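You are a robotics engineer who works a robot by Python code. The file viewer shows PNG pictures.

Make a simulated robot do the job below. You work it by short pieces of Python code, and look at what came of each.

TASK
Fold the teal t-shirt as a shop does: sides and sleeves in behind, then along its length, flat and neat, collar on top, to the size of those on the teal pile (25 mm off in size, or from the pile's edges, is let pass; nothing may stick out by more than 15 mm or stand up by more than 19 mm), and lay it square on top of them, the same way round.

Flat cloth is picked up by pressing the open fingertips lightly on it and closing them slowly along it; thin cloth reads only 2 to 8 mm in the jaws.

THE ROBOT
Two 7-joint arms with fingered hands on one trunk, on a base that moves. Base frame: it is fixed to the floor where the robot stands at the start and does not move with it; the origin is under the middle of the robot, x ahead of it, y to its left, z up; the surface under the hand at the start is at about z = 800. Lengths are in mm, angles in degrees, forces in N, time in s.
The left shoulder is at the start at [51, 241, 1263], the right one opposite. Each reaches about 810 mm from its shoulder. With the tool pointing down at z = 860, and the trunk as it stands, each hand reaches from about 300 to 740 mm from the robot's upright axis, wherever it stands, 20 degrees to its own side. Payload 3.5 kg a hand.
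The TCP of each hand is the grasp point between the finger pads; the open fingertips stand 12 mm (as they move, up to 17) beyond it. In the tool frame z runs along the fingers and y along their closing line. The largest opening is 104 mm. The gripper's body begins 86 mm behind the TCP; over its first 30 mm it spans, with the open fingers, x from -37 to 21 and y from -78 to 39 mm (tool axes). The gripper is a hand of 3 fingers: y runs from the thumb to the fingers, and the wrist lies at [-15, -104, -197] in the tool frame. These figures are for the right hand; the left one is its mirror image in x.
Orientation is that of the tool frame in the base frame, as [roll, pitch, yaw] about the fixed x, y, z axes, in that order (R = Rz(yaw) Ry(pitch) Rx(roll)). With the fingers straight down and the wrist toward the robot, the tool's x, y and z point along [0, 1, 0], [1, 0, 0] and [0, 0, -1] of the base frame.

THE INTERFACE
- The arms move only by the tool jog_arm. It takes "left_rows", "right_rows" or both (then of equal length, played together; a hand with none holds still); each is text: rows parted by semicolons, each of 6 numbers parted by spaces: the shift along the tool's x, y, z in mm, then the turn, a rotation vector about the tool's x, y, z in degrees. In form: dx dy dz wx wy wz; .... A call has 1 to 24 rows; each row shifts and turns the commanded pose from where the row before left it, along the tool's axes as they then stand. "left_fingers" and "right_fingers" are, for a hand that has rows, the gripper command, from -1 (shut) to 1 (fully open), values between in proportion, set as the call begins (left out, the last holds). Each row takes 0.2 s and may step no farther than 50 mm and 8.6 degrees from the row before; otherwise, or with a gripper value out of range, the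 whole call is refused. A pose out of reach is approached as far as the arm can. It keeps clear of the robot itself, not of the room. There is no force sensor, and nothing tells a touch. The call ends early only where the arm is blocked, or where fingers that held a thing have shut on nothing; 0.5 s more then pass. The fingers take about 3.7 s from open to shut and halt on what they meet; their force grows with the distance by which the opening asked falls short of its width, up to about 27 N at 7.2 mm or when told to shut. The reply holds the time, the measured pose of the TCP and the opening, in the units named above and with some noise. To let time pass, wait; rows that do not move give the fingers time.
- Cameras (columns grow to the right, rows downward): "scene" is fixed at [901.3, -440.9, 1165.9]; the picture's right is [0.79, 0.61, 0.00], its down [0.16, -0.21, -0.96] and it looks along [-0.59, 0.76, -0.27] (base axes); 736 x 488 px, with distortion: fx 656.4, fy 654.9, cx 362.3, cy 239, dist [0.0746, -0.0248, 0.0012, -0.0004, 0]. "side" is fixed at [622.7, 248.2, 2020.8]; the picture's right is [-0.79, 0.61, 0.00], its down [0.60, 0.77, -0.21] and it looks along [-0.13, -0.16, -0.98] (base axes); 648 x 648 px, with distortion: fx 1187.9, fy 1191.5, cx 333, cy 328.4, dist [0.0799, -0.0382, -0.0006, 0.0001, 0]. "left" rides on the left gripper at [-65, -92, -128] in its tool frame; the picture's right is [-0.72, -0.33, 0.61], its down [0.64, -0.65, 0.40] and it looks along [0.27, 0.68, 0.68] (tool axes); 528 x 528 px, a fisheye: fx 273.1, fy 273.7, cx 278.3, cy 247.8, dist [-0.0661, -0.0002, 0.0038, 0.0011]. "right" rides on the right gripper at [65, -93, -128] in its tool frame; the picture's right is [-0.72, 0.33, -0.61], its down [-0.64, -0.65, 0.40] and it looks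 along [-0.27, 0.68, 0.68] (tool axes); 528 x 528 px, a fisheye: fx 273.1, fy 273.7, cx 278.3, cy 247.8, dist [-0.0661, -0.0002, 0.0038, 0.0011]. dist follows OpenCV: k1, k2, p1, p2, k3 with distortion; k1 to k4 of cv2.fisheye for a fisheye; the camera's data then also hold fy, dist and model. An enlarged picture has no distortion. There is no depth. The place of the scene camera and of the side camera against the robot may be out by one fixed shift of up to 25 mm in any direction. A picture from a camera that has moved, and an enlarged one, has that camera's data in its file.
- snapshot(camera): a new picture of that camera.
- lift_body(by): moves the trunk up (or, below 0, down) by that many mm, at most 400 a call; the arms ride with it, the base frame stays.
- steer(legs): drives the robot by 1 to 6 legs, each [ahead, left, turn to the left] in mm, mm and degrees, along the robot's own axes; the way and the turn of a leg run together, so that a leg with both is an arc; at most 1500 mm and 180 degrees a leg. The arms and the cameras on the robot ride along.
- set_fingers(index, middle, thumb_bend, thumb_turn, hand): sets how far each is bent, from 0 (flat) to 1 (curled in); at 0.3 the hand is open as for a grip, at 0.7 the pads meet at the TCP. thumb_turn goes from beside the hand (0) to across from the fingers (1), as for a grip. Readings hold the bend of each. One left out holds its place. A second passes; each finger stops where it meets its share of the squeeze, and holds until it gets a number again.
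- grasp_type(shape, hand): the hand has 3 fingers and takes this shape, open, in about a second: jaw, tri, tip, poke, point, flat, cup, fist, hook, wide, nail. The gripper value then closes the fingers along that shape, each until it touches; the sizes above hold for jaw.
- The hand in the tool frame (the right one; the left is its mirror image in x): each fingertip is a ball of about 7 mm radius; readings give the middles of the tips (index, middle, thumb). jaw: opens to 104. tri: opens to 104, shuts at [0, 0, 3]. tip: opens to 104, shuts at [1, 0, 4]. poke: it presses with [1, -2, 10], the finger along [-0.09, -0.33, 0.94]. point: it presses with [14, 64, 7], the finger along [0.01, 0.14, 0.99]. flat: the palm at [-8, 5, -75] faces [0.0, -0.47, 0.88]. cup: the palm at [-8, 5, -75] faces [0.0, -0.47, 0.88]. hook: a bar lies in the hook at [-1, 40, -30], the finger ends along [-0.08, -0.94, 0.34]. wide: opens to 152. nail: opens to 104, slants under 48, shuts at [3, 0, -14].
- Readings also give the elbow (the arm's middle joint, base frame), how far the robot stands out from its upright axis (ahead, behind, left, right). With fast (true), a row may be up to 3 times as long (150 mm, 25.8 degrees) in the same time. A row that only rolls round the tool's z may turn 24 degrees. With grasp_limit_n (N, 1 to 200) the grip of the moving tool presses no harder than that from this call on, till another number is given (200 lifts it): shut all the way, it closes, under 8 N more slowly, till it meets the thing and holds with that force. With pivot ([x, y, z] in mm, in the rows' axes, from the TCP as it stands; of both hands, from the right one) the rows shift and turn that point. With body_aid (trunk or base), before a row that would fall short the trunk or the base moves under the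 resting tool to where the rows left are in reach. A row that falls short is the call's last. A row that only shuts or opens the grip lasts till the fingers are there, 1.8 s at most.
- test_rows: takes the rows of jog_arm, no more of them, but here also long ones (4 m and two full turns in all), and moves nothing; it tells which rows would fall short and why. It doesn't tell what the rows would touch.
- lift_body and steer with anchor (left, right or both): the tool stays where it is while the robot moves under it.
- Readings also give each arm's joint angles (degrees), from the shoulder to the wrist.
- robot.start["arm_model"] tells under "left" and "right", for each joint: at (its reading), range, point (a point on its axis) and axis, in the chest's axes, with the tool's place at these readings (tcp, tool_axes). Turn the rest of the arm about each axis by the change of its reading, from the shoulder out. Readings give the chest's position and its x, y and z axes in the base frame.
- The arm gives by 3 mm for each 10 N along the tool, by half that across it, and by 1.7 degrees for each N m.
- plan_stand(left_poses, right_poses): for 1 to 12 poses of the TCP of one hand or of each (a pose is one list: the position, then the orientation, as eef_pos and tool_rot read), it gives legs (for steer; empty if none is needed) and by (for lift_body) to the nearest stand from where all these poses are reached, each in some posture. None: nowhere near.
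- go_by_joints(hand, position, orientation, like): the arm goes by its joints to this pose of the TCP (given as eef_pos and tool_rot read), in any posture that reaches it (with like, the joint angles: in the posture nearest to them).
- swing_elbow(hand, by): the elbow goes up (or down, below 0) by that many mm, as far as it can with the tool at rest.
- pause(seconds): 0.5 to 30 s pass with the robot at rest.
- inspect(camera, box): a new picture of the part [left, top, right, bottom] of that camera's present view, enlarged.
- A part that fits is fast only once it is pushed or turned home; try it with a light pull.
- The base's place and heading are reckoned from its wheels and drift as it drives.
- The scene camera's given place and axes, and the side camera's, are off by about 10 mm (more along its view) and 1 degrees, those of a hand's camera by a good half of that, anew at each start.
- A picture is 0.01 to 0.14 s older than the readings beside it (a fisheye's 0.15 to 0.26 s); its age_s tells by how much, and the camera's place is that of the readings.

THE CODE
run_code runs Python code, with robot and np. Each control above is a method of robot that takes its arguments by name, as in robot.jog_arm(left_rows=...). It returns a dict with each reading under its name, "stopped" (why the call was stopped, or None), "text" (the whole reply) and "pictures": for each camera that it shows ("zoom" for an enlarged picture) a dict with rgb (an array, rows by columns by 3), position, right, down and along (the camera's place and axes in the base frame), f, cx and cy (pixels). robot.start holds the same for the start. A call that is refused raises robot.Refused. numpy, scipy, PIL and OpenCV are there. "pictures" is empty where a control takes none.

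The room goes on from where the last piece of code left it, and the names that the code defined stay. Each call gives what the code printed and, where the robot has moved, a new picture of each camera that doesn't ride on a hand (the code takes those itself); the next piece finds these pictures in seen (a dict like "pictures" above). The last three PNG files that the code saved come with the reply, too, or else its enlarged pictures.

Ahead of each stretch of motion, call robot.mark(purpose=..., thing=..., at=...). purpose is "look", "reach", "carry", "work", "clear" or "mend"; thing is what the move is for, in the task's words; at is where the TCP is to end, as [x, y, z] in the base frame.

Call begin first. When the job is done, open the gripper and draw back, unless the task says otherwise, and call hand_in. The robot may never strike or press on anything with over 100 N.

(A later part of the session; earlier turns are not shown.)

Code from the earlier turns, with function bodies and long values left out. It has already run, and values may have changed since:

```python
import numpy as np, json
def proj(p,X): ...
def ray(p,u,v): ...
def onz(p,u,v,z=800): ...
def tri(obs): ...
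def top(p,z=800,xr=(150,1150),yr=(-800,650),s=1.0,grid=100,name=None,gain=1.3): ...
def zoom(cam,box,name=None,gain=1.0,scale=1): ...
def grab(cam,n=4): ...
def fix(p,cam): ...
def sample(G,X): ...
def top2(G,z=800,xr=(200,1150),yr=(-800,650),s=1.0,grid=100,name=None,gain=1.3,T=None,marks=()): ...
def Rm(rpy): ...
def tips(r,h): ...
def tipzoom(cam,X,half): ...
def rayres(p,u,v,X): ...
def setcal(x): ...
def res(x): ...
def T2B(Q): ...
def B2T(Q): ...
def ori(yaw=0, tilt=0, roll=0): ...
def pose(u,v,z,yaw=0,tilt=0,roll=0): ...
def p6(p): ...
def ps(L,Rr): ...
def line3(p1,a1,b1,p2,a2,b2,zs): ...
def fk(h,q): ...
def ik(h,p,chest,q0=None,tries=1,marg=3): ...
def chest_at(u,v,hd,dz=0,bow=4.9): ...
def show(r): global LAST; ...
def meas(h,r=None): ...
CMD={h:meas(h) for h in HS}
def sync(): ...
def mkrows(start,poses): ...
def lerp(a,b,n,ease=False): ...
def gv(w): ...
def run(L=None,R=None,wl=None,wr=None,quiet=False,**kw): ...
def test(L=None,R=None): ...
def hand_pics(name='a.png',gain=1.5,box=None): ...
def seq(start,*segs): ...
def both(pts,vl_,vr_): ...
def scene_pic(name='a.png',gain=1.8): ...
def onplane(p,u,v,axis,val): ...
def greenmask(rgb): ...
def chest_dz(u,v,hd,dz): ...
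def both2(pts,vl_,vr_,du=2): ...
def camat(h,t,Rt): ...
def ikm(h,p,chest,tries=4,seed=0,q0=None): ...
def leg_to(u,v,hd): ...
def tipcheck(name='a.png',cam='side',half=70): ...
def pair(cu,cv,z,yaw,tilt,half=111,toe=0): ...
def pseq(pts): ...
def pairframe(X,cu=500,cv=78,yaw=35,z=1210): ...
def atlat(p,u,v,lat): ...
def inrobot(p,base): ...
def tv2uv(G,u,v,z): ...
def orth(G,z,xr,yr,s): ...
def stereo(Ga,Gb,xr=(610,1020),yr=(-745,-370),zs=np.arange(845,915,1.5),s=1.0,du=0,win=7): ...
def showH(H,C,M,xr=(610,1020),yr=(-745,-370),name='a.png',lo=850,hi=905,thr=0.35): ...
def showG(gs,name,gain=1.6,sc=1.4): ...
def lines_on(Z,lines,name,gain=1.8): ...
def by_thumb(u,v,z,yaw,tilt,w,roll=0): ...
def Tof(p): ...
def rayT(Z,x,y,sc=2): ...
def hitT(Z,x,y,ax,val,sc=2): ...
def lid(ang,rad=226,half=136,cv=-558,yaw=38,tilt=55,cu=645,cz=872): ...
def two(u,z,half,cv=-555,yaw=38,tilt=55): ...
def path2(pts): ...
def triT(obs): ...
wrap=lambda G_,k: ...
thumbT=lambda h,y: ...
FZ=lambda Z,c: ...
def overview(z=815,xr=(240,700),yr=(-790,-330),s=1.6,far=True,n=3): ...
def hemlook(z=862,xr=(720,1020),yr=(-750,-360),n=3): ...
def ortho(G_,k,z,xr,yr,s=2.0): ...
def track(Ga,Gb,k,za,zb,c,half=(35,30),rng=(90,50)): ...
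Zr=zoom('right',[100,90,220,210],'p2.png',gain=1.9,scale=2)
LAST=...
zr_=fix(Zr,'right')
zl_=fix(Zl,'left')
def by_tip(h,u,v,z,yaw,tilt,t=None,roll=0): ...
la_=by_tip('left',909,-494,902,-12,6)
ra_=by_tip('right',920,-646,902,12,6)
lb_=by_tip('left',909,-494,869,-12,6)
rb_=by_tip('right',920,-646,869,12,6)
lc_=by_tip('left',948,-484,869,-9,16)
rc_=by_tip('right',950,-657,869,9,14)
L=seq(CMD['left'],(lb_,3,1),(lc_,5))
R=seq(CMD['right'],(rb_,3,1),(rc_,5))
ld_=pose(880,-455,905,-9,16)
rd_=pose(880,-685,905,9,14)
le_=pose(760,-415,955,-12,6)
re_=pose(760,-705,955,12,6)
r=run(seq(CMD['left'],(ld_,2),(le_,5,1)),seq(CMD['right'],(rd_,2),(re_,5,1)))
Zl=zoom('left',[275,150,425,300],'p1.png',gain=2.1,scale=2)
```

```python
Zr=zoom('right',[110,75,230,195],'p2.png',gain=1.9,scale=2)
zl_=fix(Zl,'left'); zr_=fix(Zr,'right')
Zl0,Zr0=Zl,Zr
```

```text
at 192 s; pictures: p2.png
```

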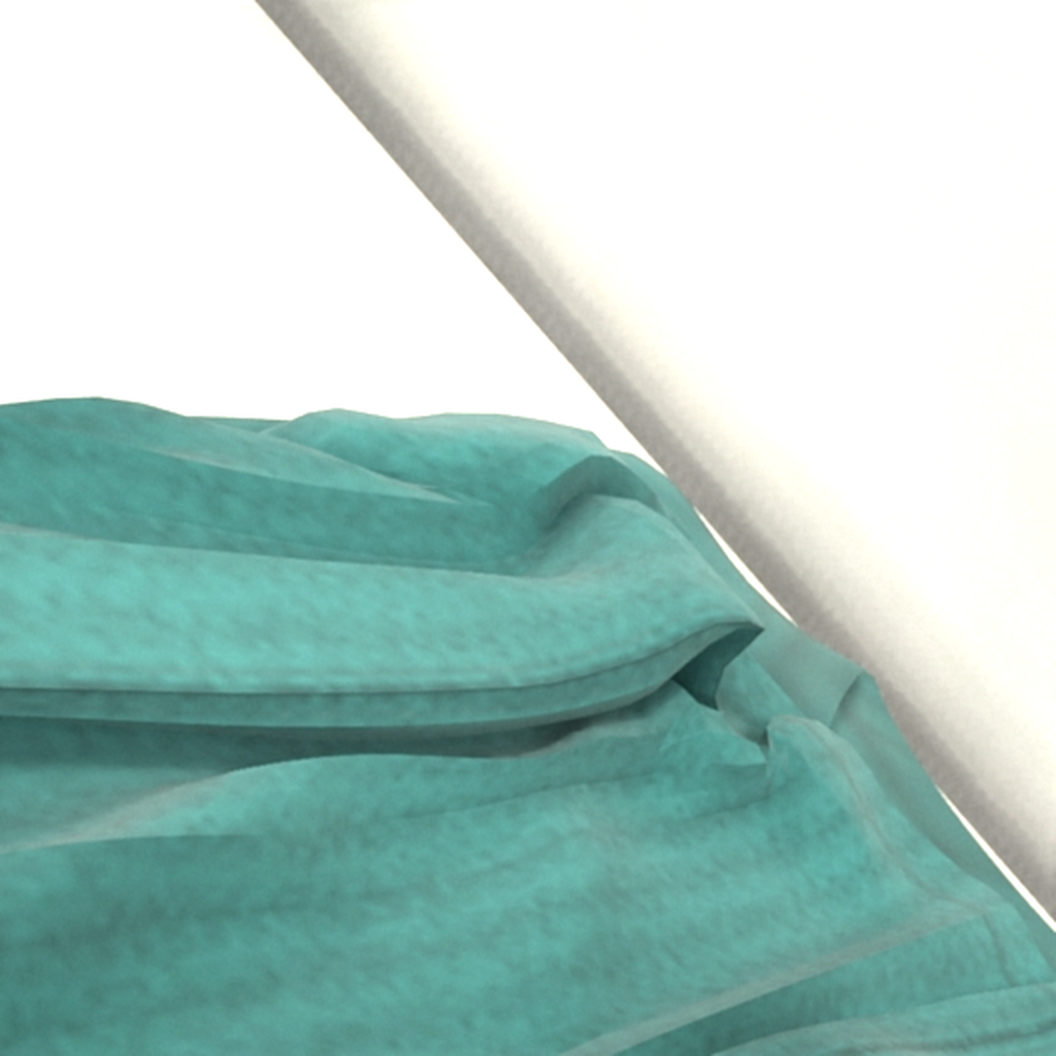

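```python
print('pleat corner',triT([(zl_,277,333,2),(zr_,763,628,2)]))
print('outer loop',triT([(zl_,118,512,2),(zr_,655,498,2)]))
print('body pleat',triT([(zl_,395,318,2),(zr_,770,742,2)]))
for h in ['left','right']:
    r=robot.grasp_type(shape='flat',hand=h); LAST=r
show(r)
print(r['left_fingertips'],r['right_fingertips'],r['left_bend'],r['right_bend'])
G36=hand_pics('a.png',gain=1.6)
```

```text
pleat corner (array([ 900., -510.,  892.]), [1.4, 1.4])
outer loop (array([ 919., -462.,  880.]), [1.3, 1.3])
body pleat (array([ 892., -527.,  878.]), [1.9, 1.9])
left T [ 759.3 -415.   955.5] rot [173.9, 0.1, 83.4] w 0.0 q [69.2, 22.0, -45.3, 90.6, 33.0, -82.5, 33.0] elb [ 458. -198. 1022.] tips [[-10.5, 93.5, -20.9], [11.1, 105.6, -18.9], [-41.1, 55.7, -47.3]]
right T [ 759.  -705.6  954.2] rot [174.0, 0.0, 107.1] w 0.0 q [61.1, 19.4, -28.3, 91.0, 28.9, -86.0, 17.3] elb [ 433. -861.  990.] tips [[12.3, 96.6, -25.3], [-11.1, 97.6, -11.0], [40.9, 56.1, -46.7]]
stopped None t 193.8 base [160.2, -513.3, 4.6] chest [ 177. -529. 1155.] bow 9.9 [-248.0, 506.0]
[[-10.5, 93.5, -20.9], [11.1, 105.6, -18.9], [-41.1, 55.7, -47.3]] [[12.3, 96.6, -25.3], [-11.1, 97.6, -11.0], [40.9, 56.1, -46.7]] [0.01, 0.0, 0.32, 0.01] [0.0, 0.06, 0.33, 0.23]
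at 194 s; pictures: scene, side, a.png
```

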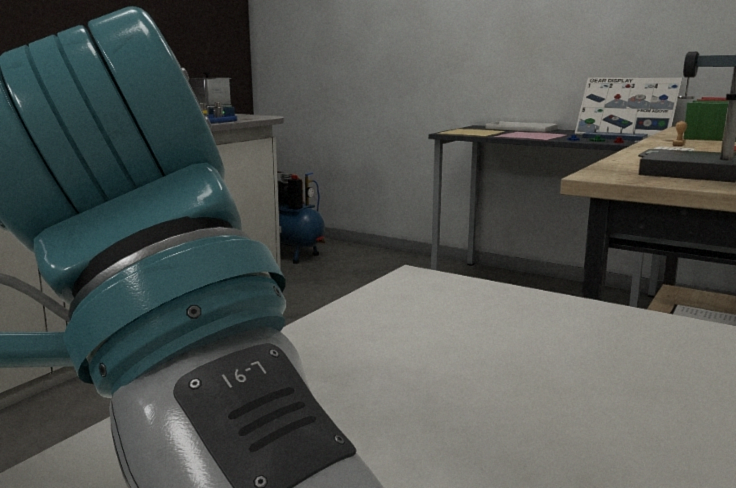

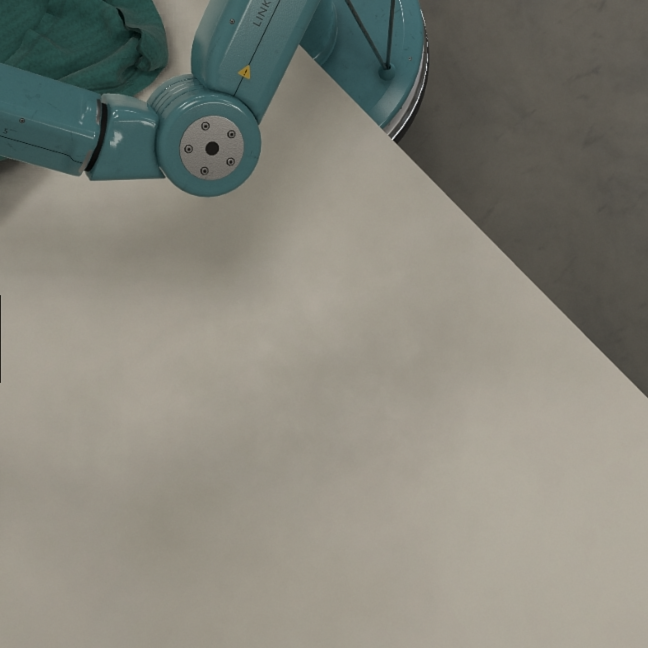

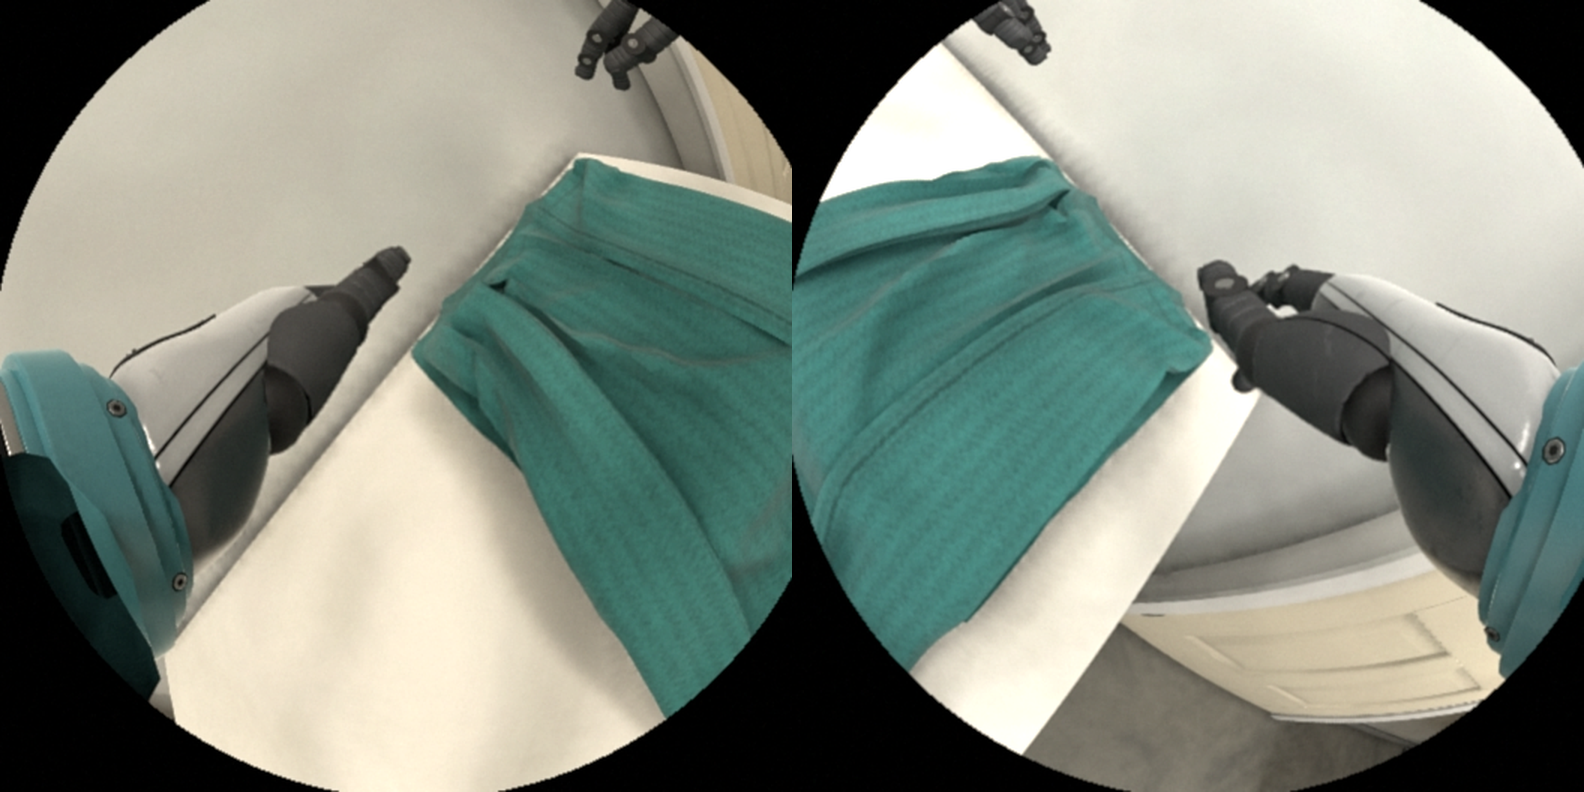

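```python
TIPL=np.array([-10.5,93.5,-20.9]); TIPR=TIPL*np.array([-1,1,1])
def flat(h,u,v,z,yaw,tilt=20,roll=0): return by_tip(h,u,v,z,yaw,tilt,TIPL if h=='left' else TIPR,roll)
la_=flat('left',912,-503,915,-8); ra_=flat('right',915,-660,915,8)
lb_=flat('left',912,-503,870,-8); rb_=flat('right',915,-660,870,8)
L=seq(CMD['left'],(la_,5),(lb_,4,1),(lb_,2)); R=seq(CMD['right'],(ra_,5),(rb_,4,1),(rb_,2))
print(test(L,R))
r=run(L,R)
print(Tof(lb_),Tof(rb_))
G37=hand_pics('c.png',gain=1.6)
lc_=flat('left',905,-498,905,-8); rc_=flat('right',908,-664,905,8)
ld_=pose(735,-425,925,-10,8); rd_=pose(735,-695,925,10,8)
r=run(seq(CMD['left'],(lc_,2),(ld_,5,1)),seq(CMD['right'],(rc_,2),(rd_,5,1)))
G38=hemlook(xr=(660,1020))
```

```text
every row is in reach
left fingertips at the last pose, as now bent (base frame): [[952.0, -419.0, 871.0], [966.0, -398.0, 873.0], [907.0, -448.0, 882.0]]
right fingertips at the last pose, as now bent (base frame): [[970.0, -573.0, 874.0], [982.0, -594.0, 862.0], [920.0, -555.0, 882.0]]
None
left T [ 832.8 -481.5  818.5] rot [160.0, 0.1, 87.2] w 0.0 q [60.8, 6.9, -52.7, 61.2, 4.2, -47.2, 46.3] elb [ 445. -278.  974.] tips [[-11.6, 96.7, -23.5], [11.1, 105.6, -18.9], [-41.2, 57.1, -46.8]]
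right T [ 835.5 -681.7  817.5] rot [160.0, 0.1, 103.2] w 0.0 q [52.0, 11.0, -31.5, 66.6, 10.8, -44.9, 20.9] elb [ 411. -815.  946.] tips [[12.3, 96.6, -25.3], [-10.8, 106.6, -20.4], [40.6, 57.0, -47.2]]
stopped None t 196.5 base [160.2, -513.3, 4.6] chest [ 177. -529. 1154.] bow 9.9 [-248.0, 506.0]
[ 833.5 -481.4  818.4] [ 836.5 -681.6  818.4]
left T [ 734.6 -424.8  925.2] rot [171.8, 0.0, 85.2] w 0.0 q [63.5, 23.8, -47.8, 98.6, 26.8, -82.0, 40.1] elb [ 441. -189.  997.] tips [[-11.6, 92.6, -20.6], [11.1, 105.6, -18.9], [-41.2, 57.1, -46.8]]
right T [ 733.4 -695.3  924.5] rot [171.6, 0.1, 105.2] w 0.0 q [52.9, 20.2, -28.7, 100.2, 23.2, -84.7, 22.3] elb [ 407. -863.  957.] tips [[12.3, 96.6, -25.3], [-10.8, 106.6, -20.4], [40.6, 57.0, -47.2]]
stopped None t 198.6 base [160.1, -513.3, 4.6] chest [ 177. -529. 1154.] bow 10.0 [-248.0, 506.0]
at 199 s; pictures: scene, side, c.png, b.png, a.png
```

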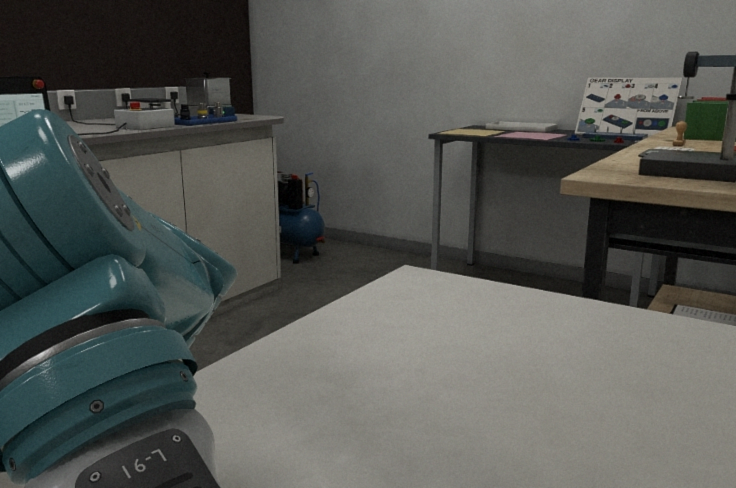

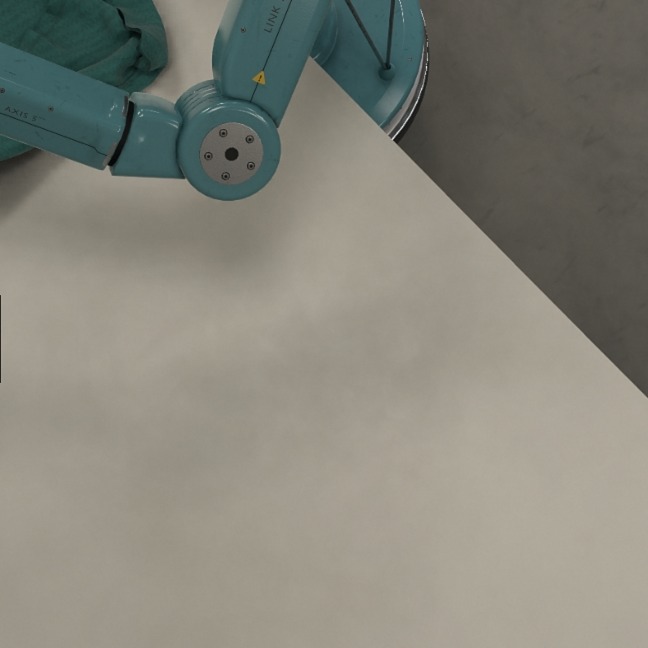

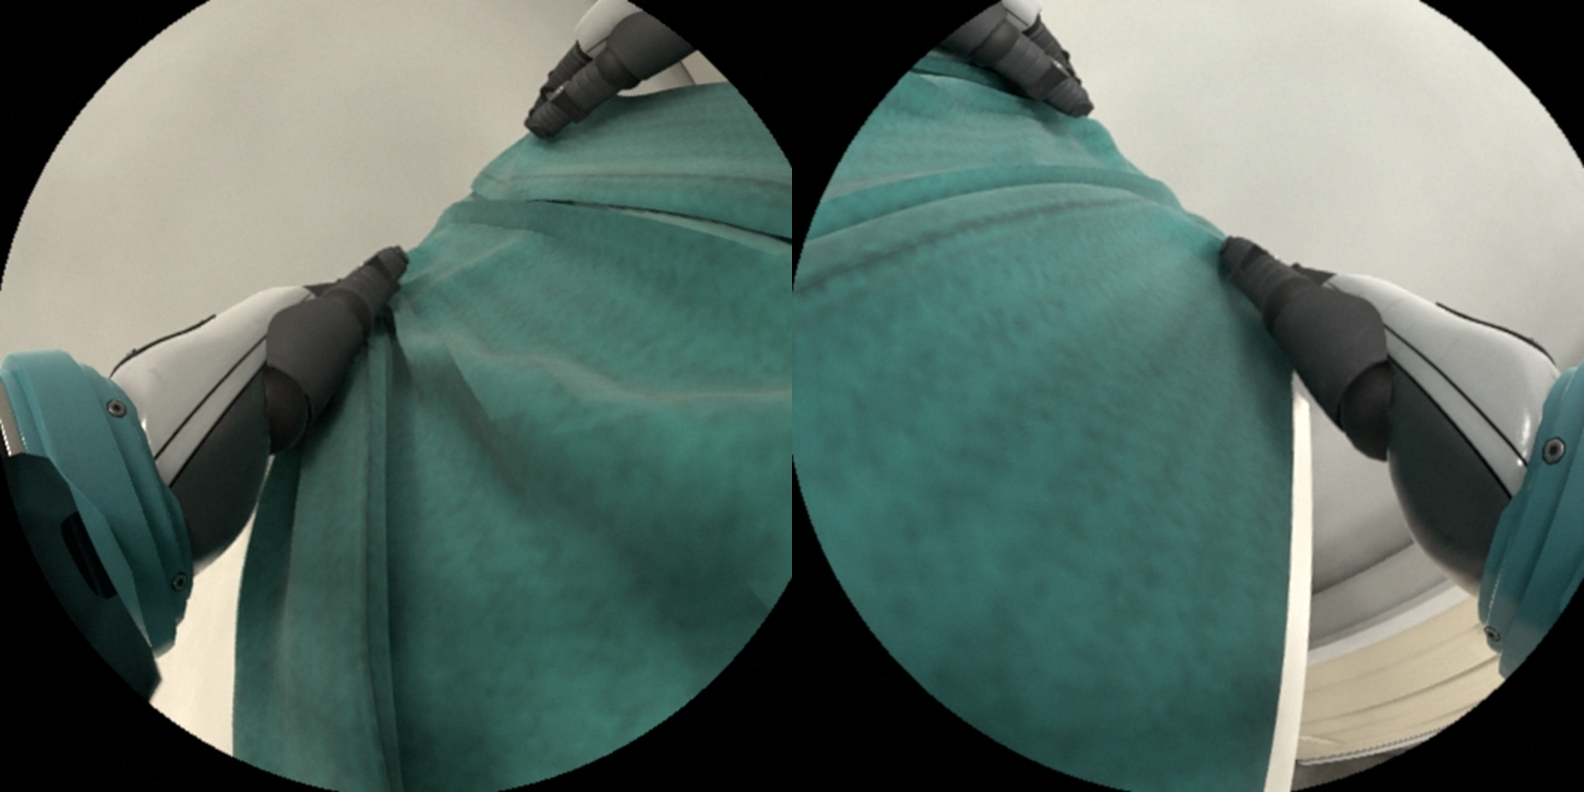

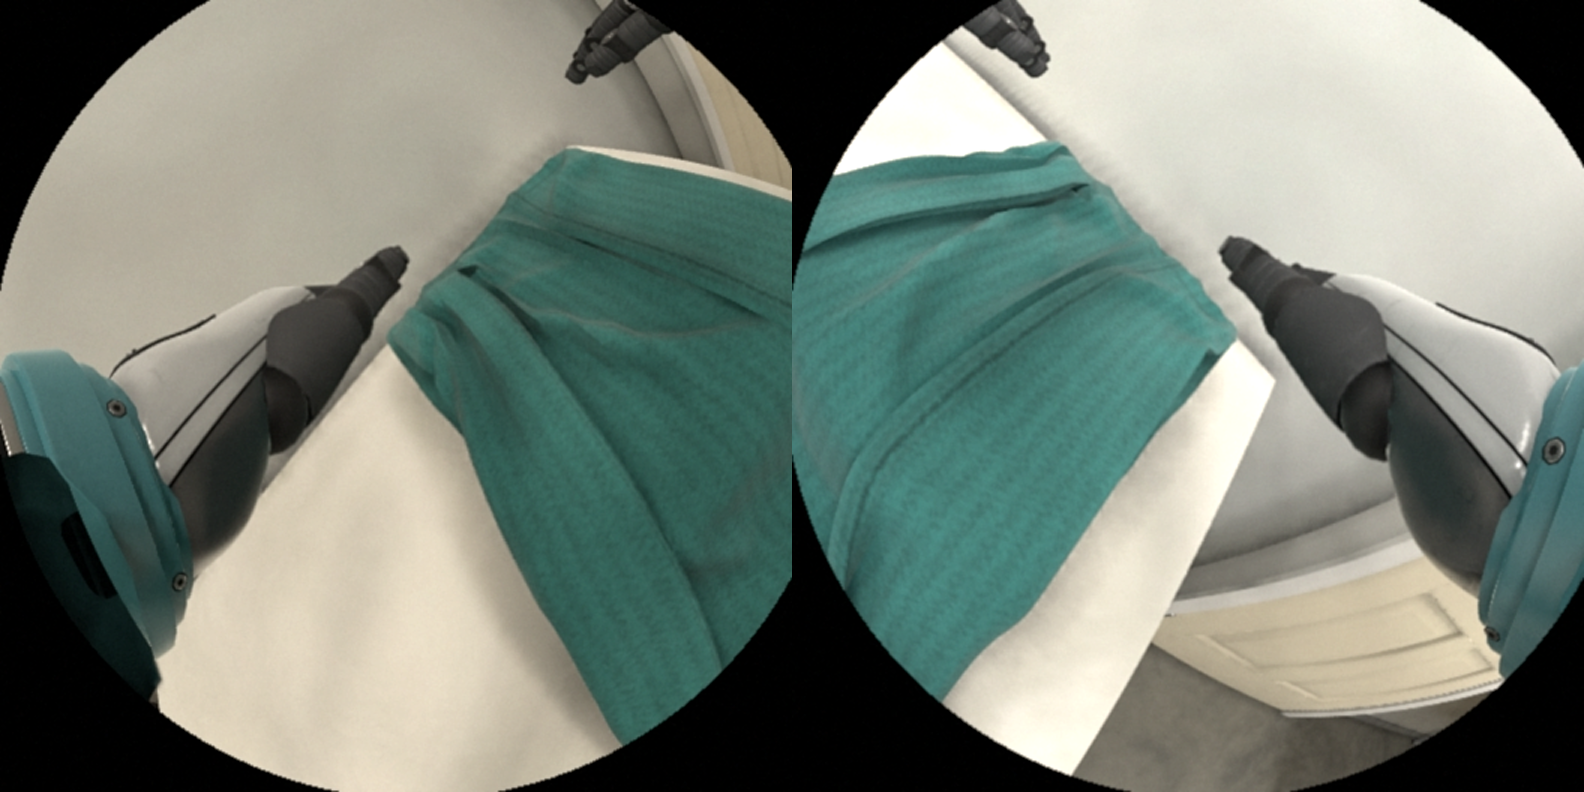

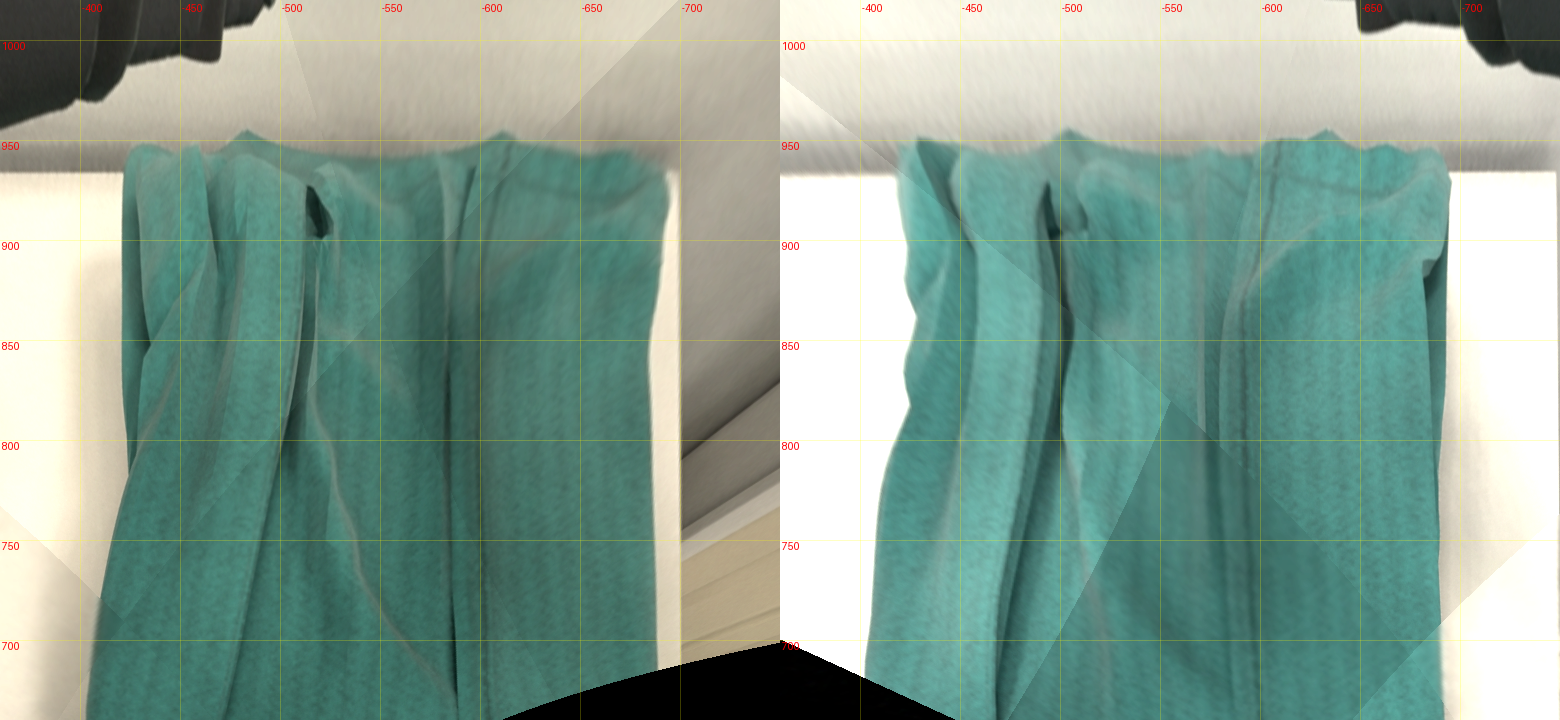

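```python
Zl=zoom('left',[255,140,375,260],'p1.png',gain=2.1,scale=2)
Zr=zoom('right',[125,75,245,195],'p2.png',gain=1.9,scale=2)
zl_=fix(Zl,'left'); zr_=fix(Zr,'right')
best=None
for du in (-2,0,2):
    H,C,M=stereo(G38['left'],G38['right'],xr=(680,980),yr=(-720,-385),zs=np.arange(850,895,1.0),du=du)
    s_=float(np.nanmean(C[M>0])); print(du,round(s_,3))
    if best is None or s_>best[0]: best=(s_,H,C,M)
showH(*best[1:],xr=(680,980),yr=(-720,-385),name='p3.png',lo=850,hi=895)
```

```text
-2 0.538
0 0.597
2 0.561
at 199 s; pictures: p1.png, p2.png, p3.png
```

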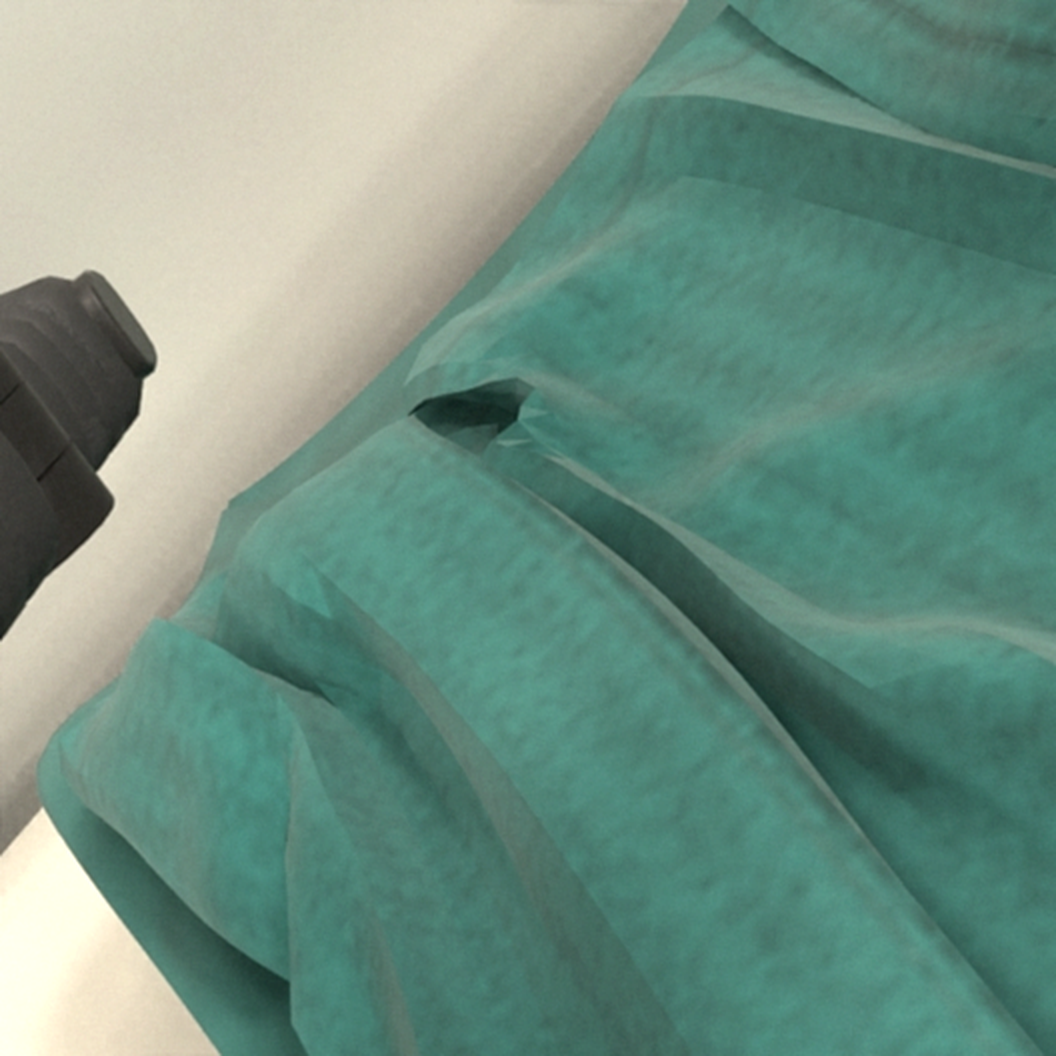

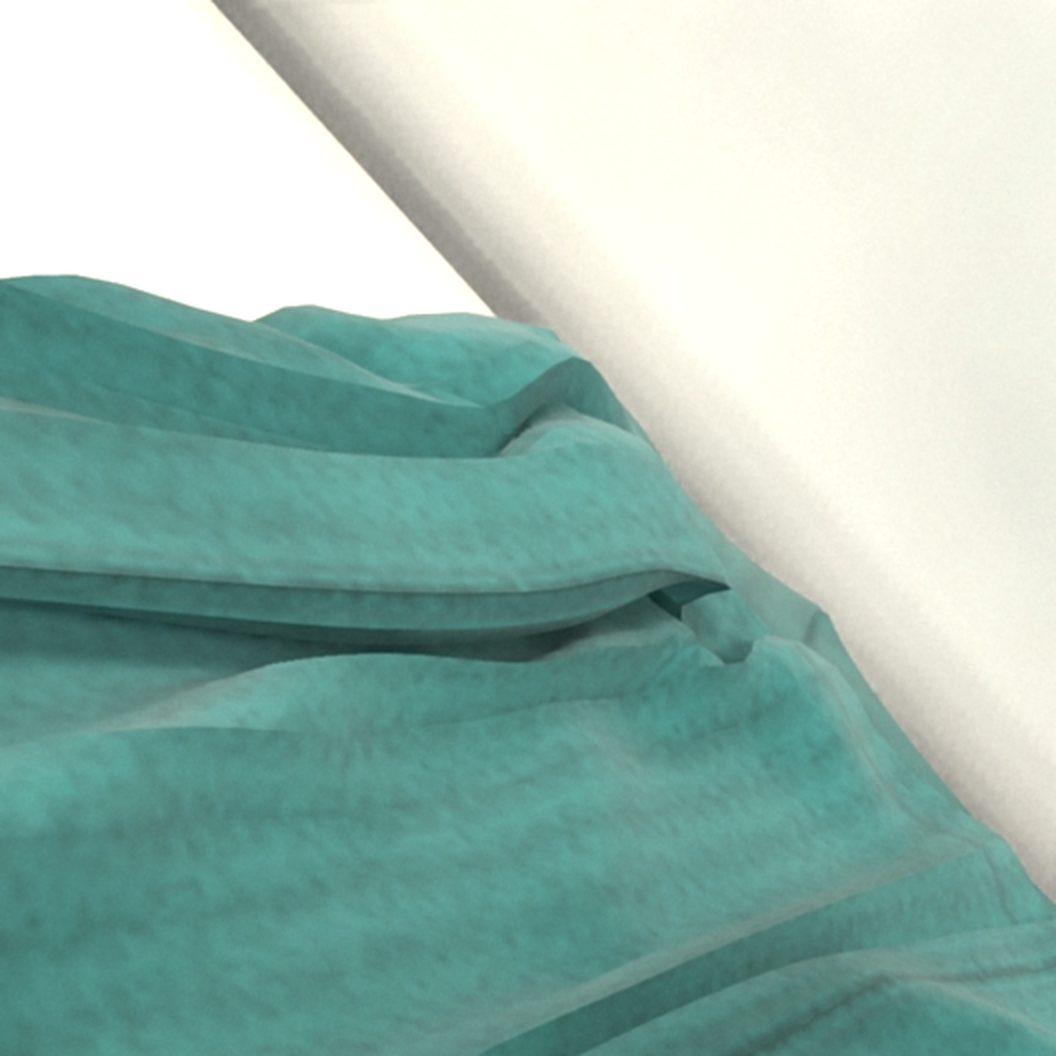

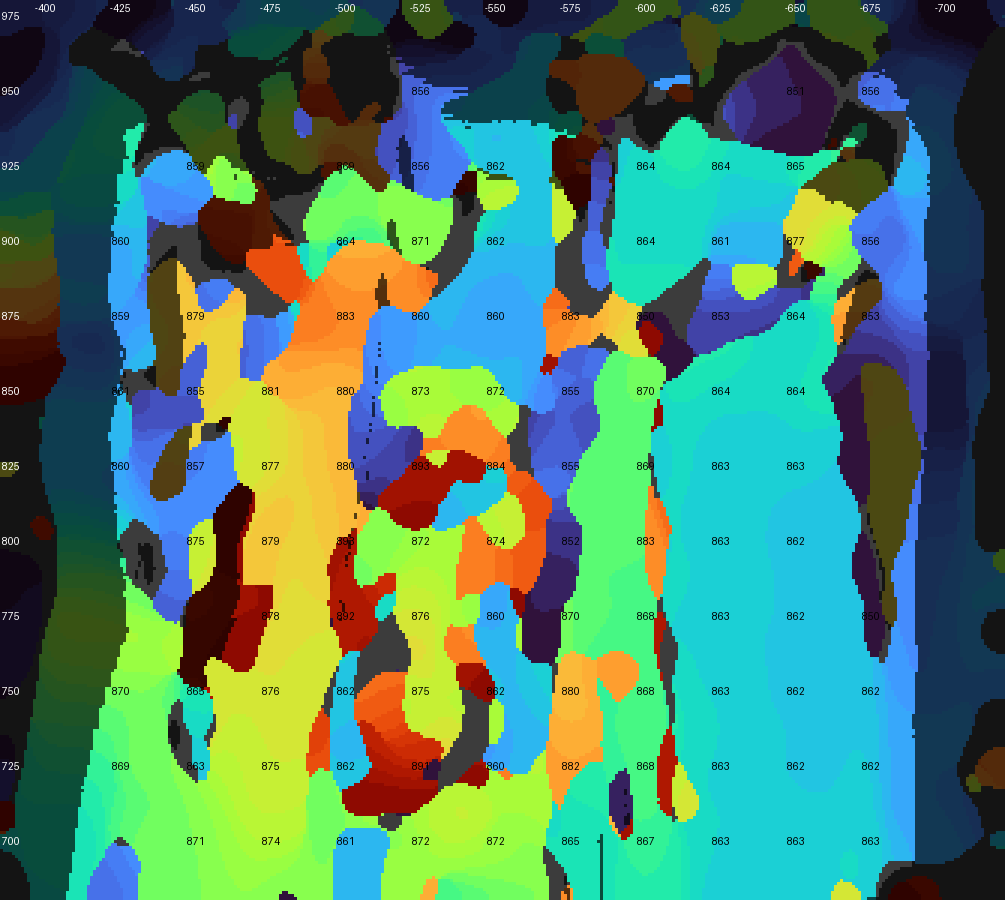

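```python
hand_pics('a.png',1.5)
Z=zoom('scene',[0,100,736,488],'b.png',1.3)
S=robot.snapshot(camera='side')
from PIL import Image
Image.fromarray(S['pictures']['side']['rgb']).save('c.png')
```

```text
at 199 s; pictures: a.png, b.png, c.png
```

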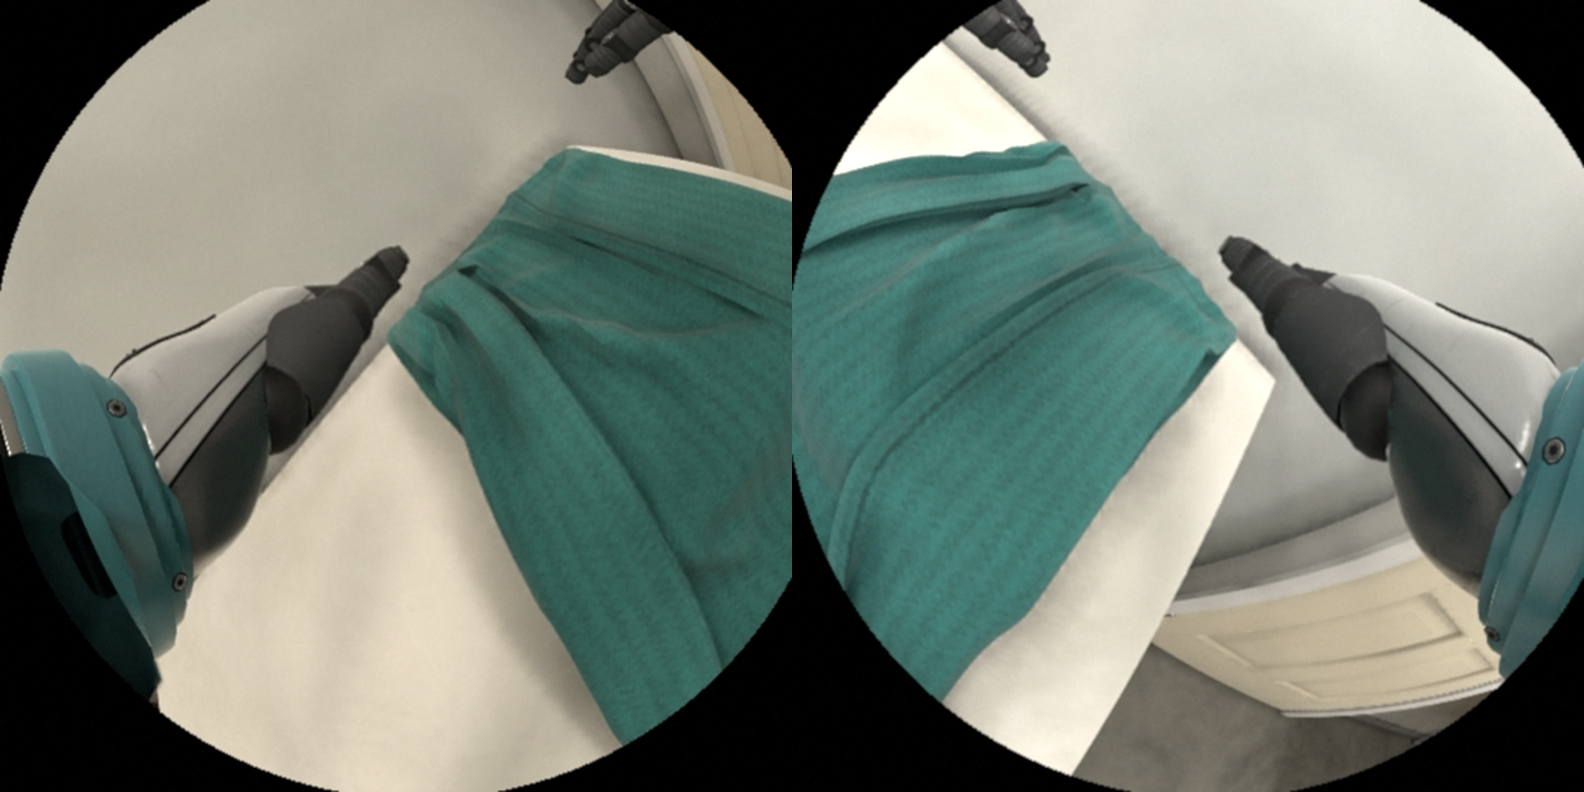

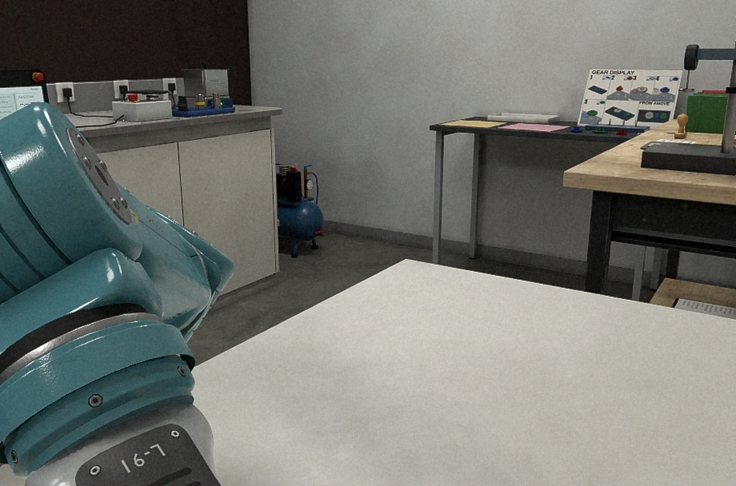

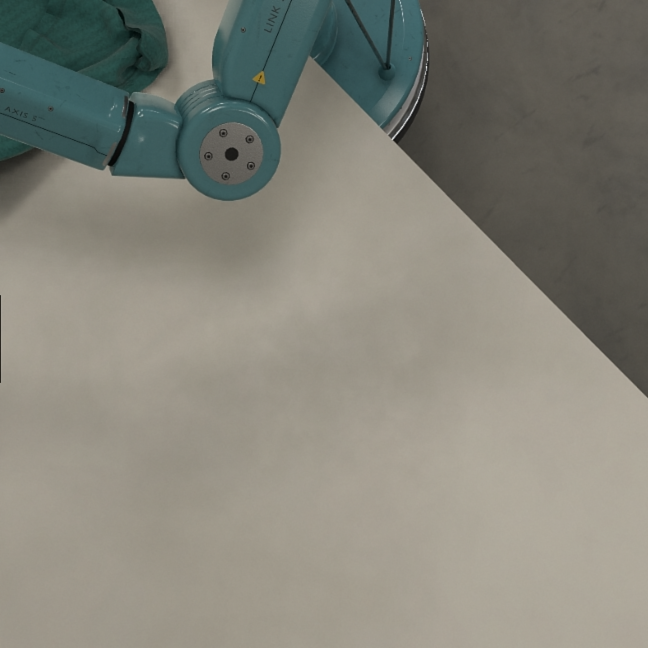

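```python
G=hemlook(z=865,xr=(600,1020),yr=(-750,-340))
```

```text
at 199 s; pictures: b.png, a.png
```

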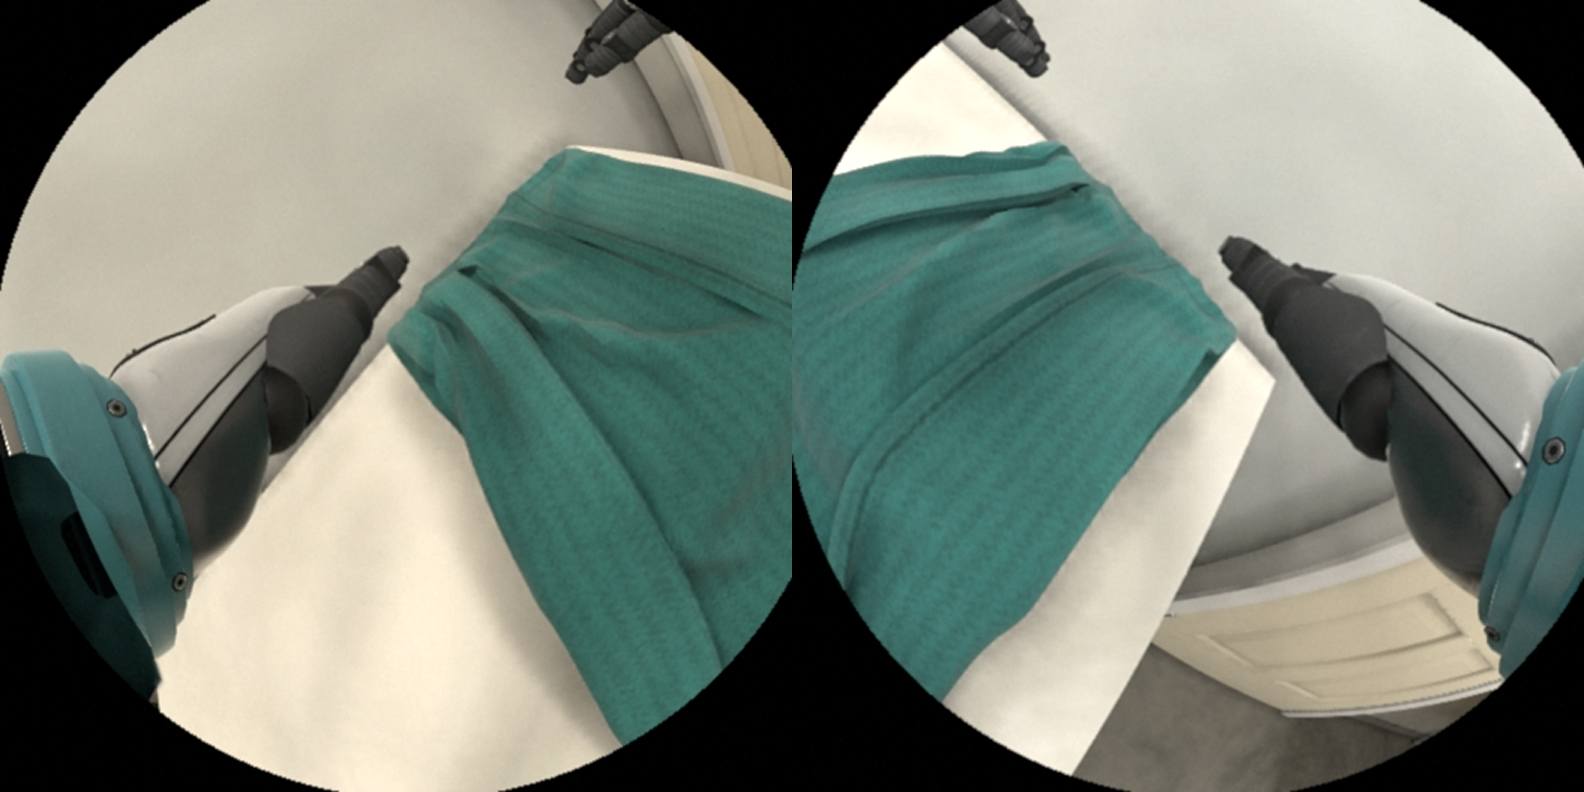

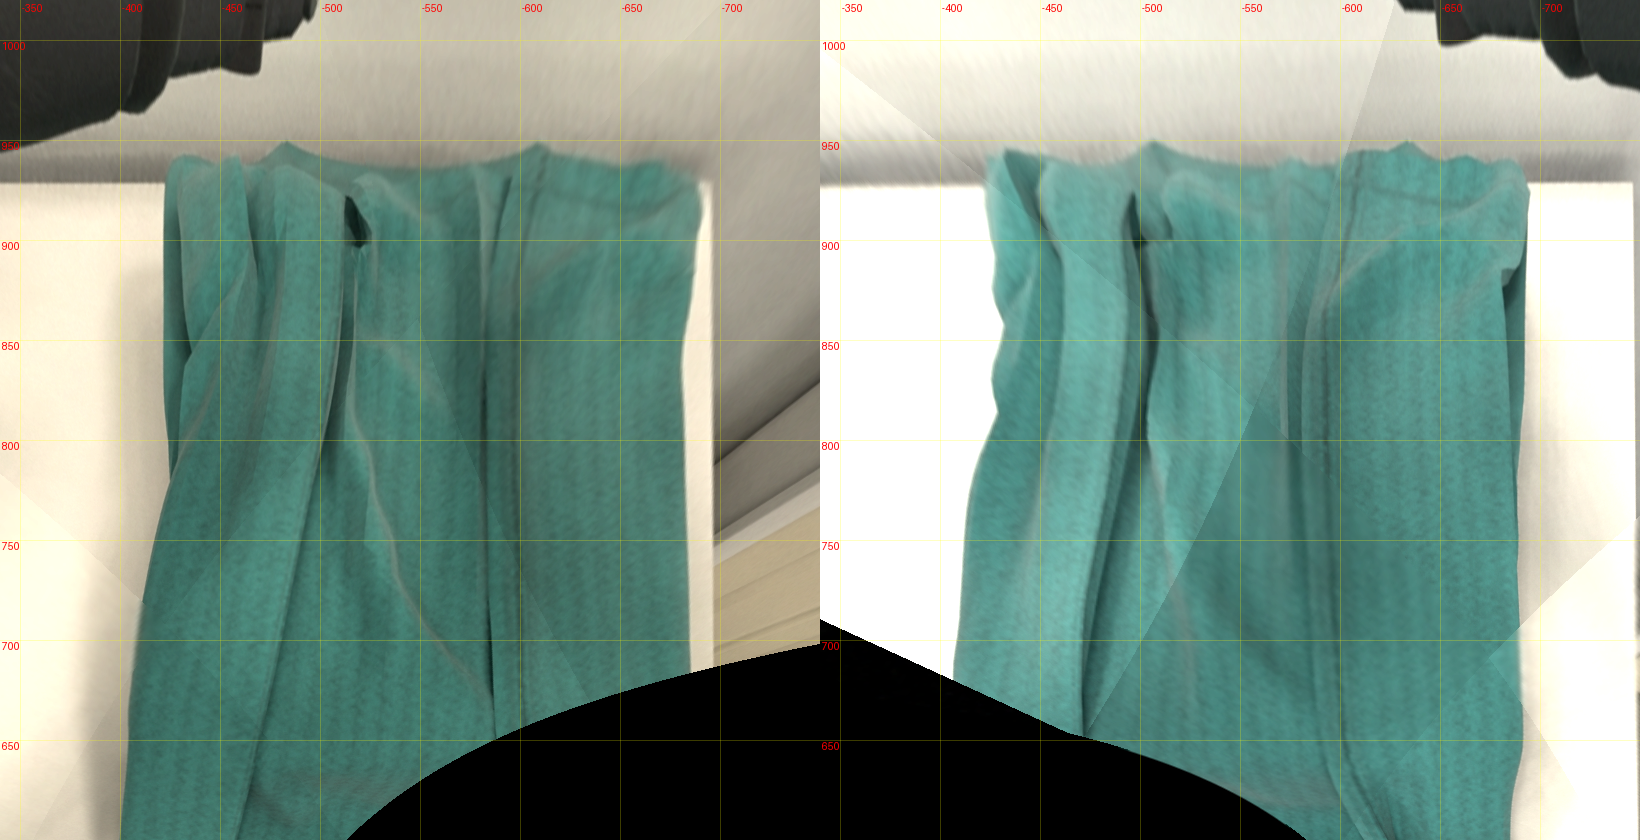

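```python
Zl=zoom('left',[245,120,395,270],'a.png',1.7,2)
Zr=zoom('right',[60,70,230,240],'b.png',1.7,2)
H,C,M=stereo(G['left'],G['right'],xr=(640,980),yr=(-720,-380))
showH(H,C,M,xr=(640,980),yr=(-720,-380),name='c.png')
```

```text
at 199 s; pictures: a.png, b.png, c.png
```

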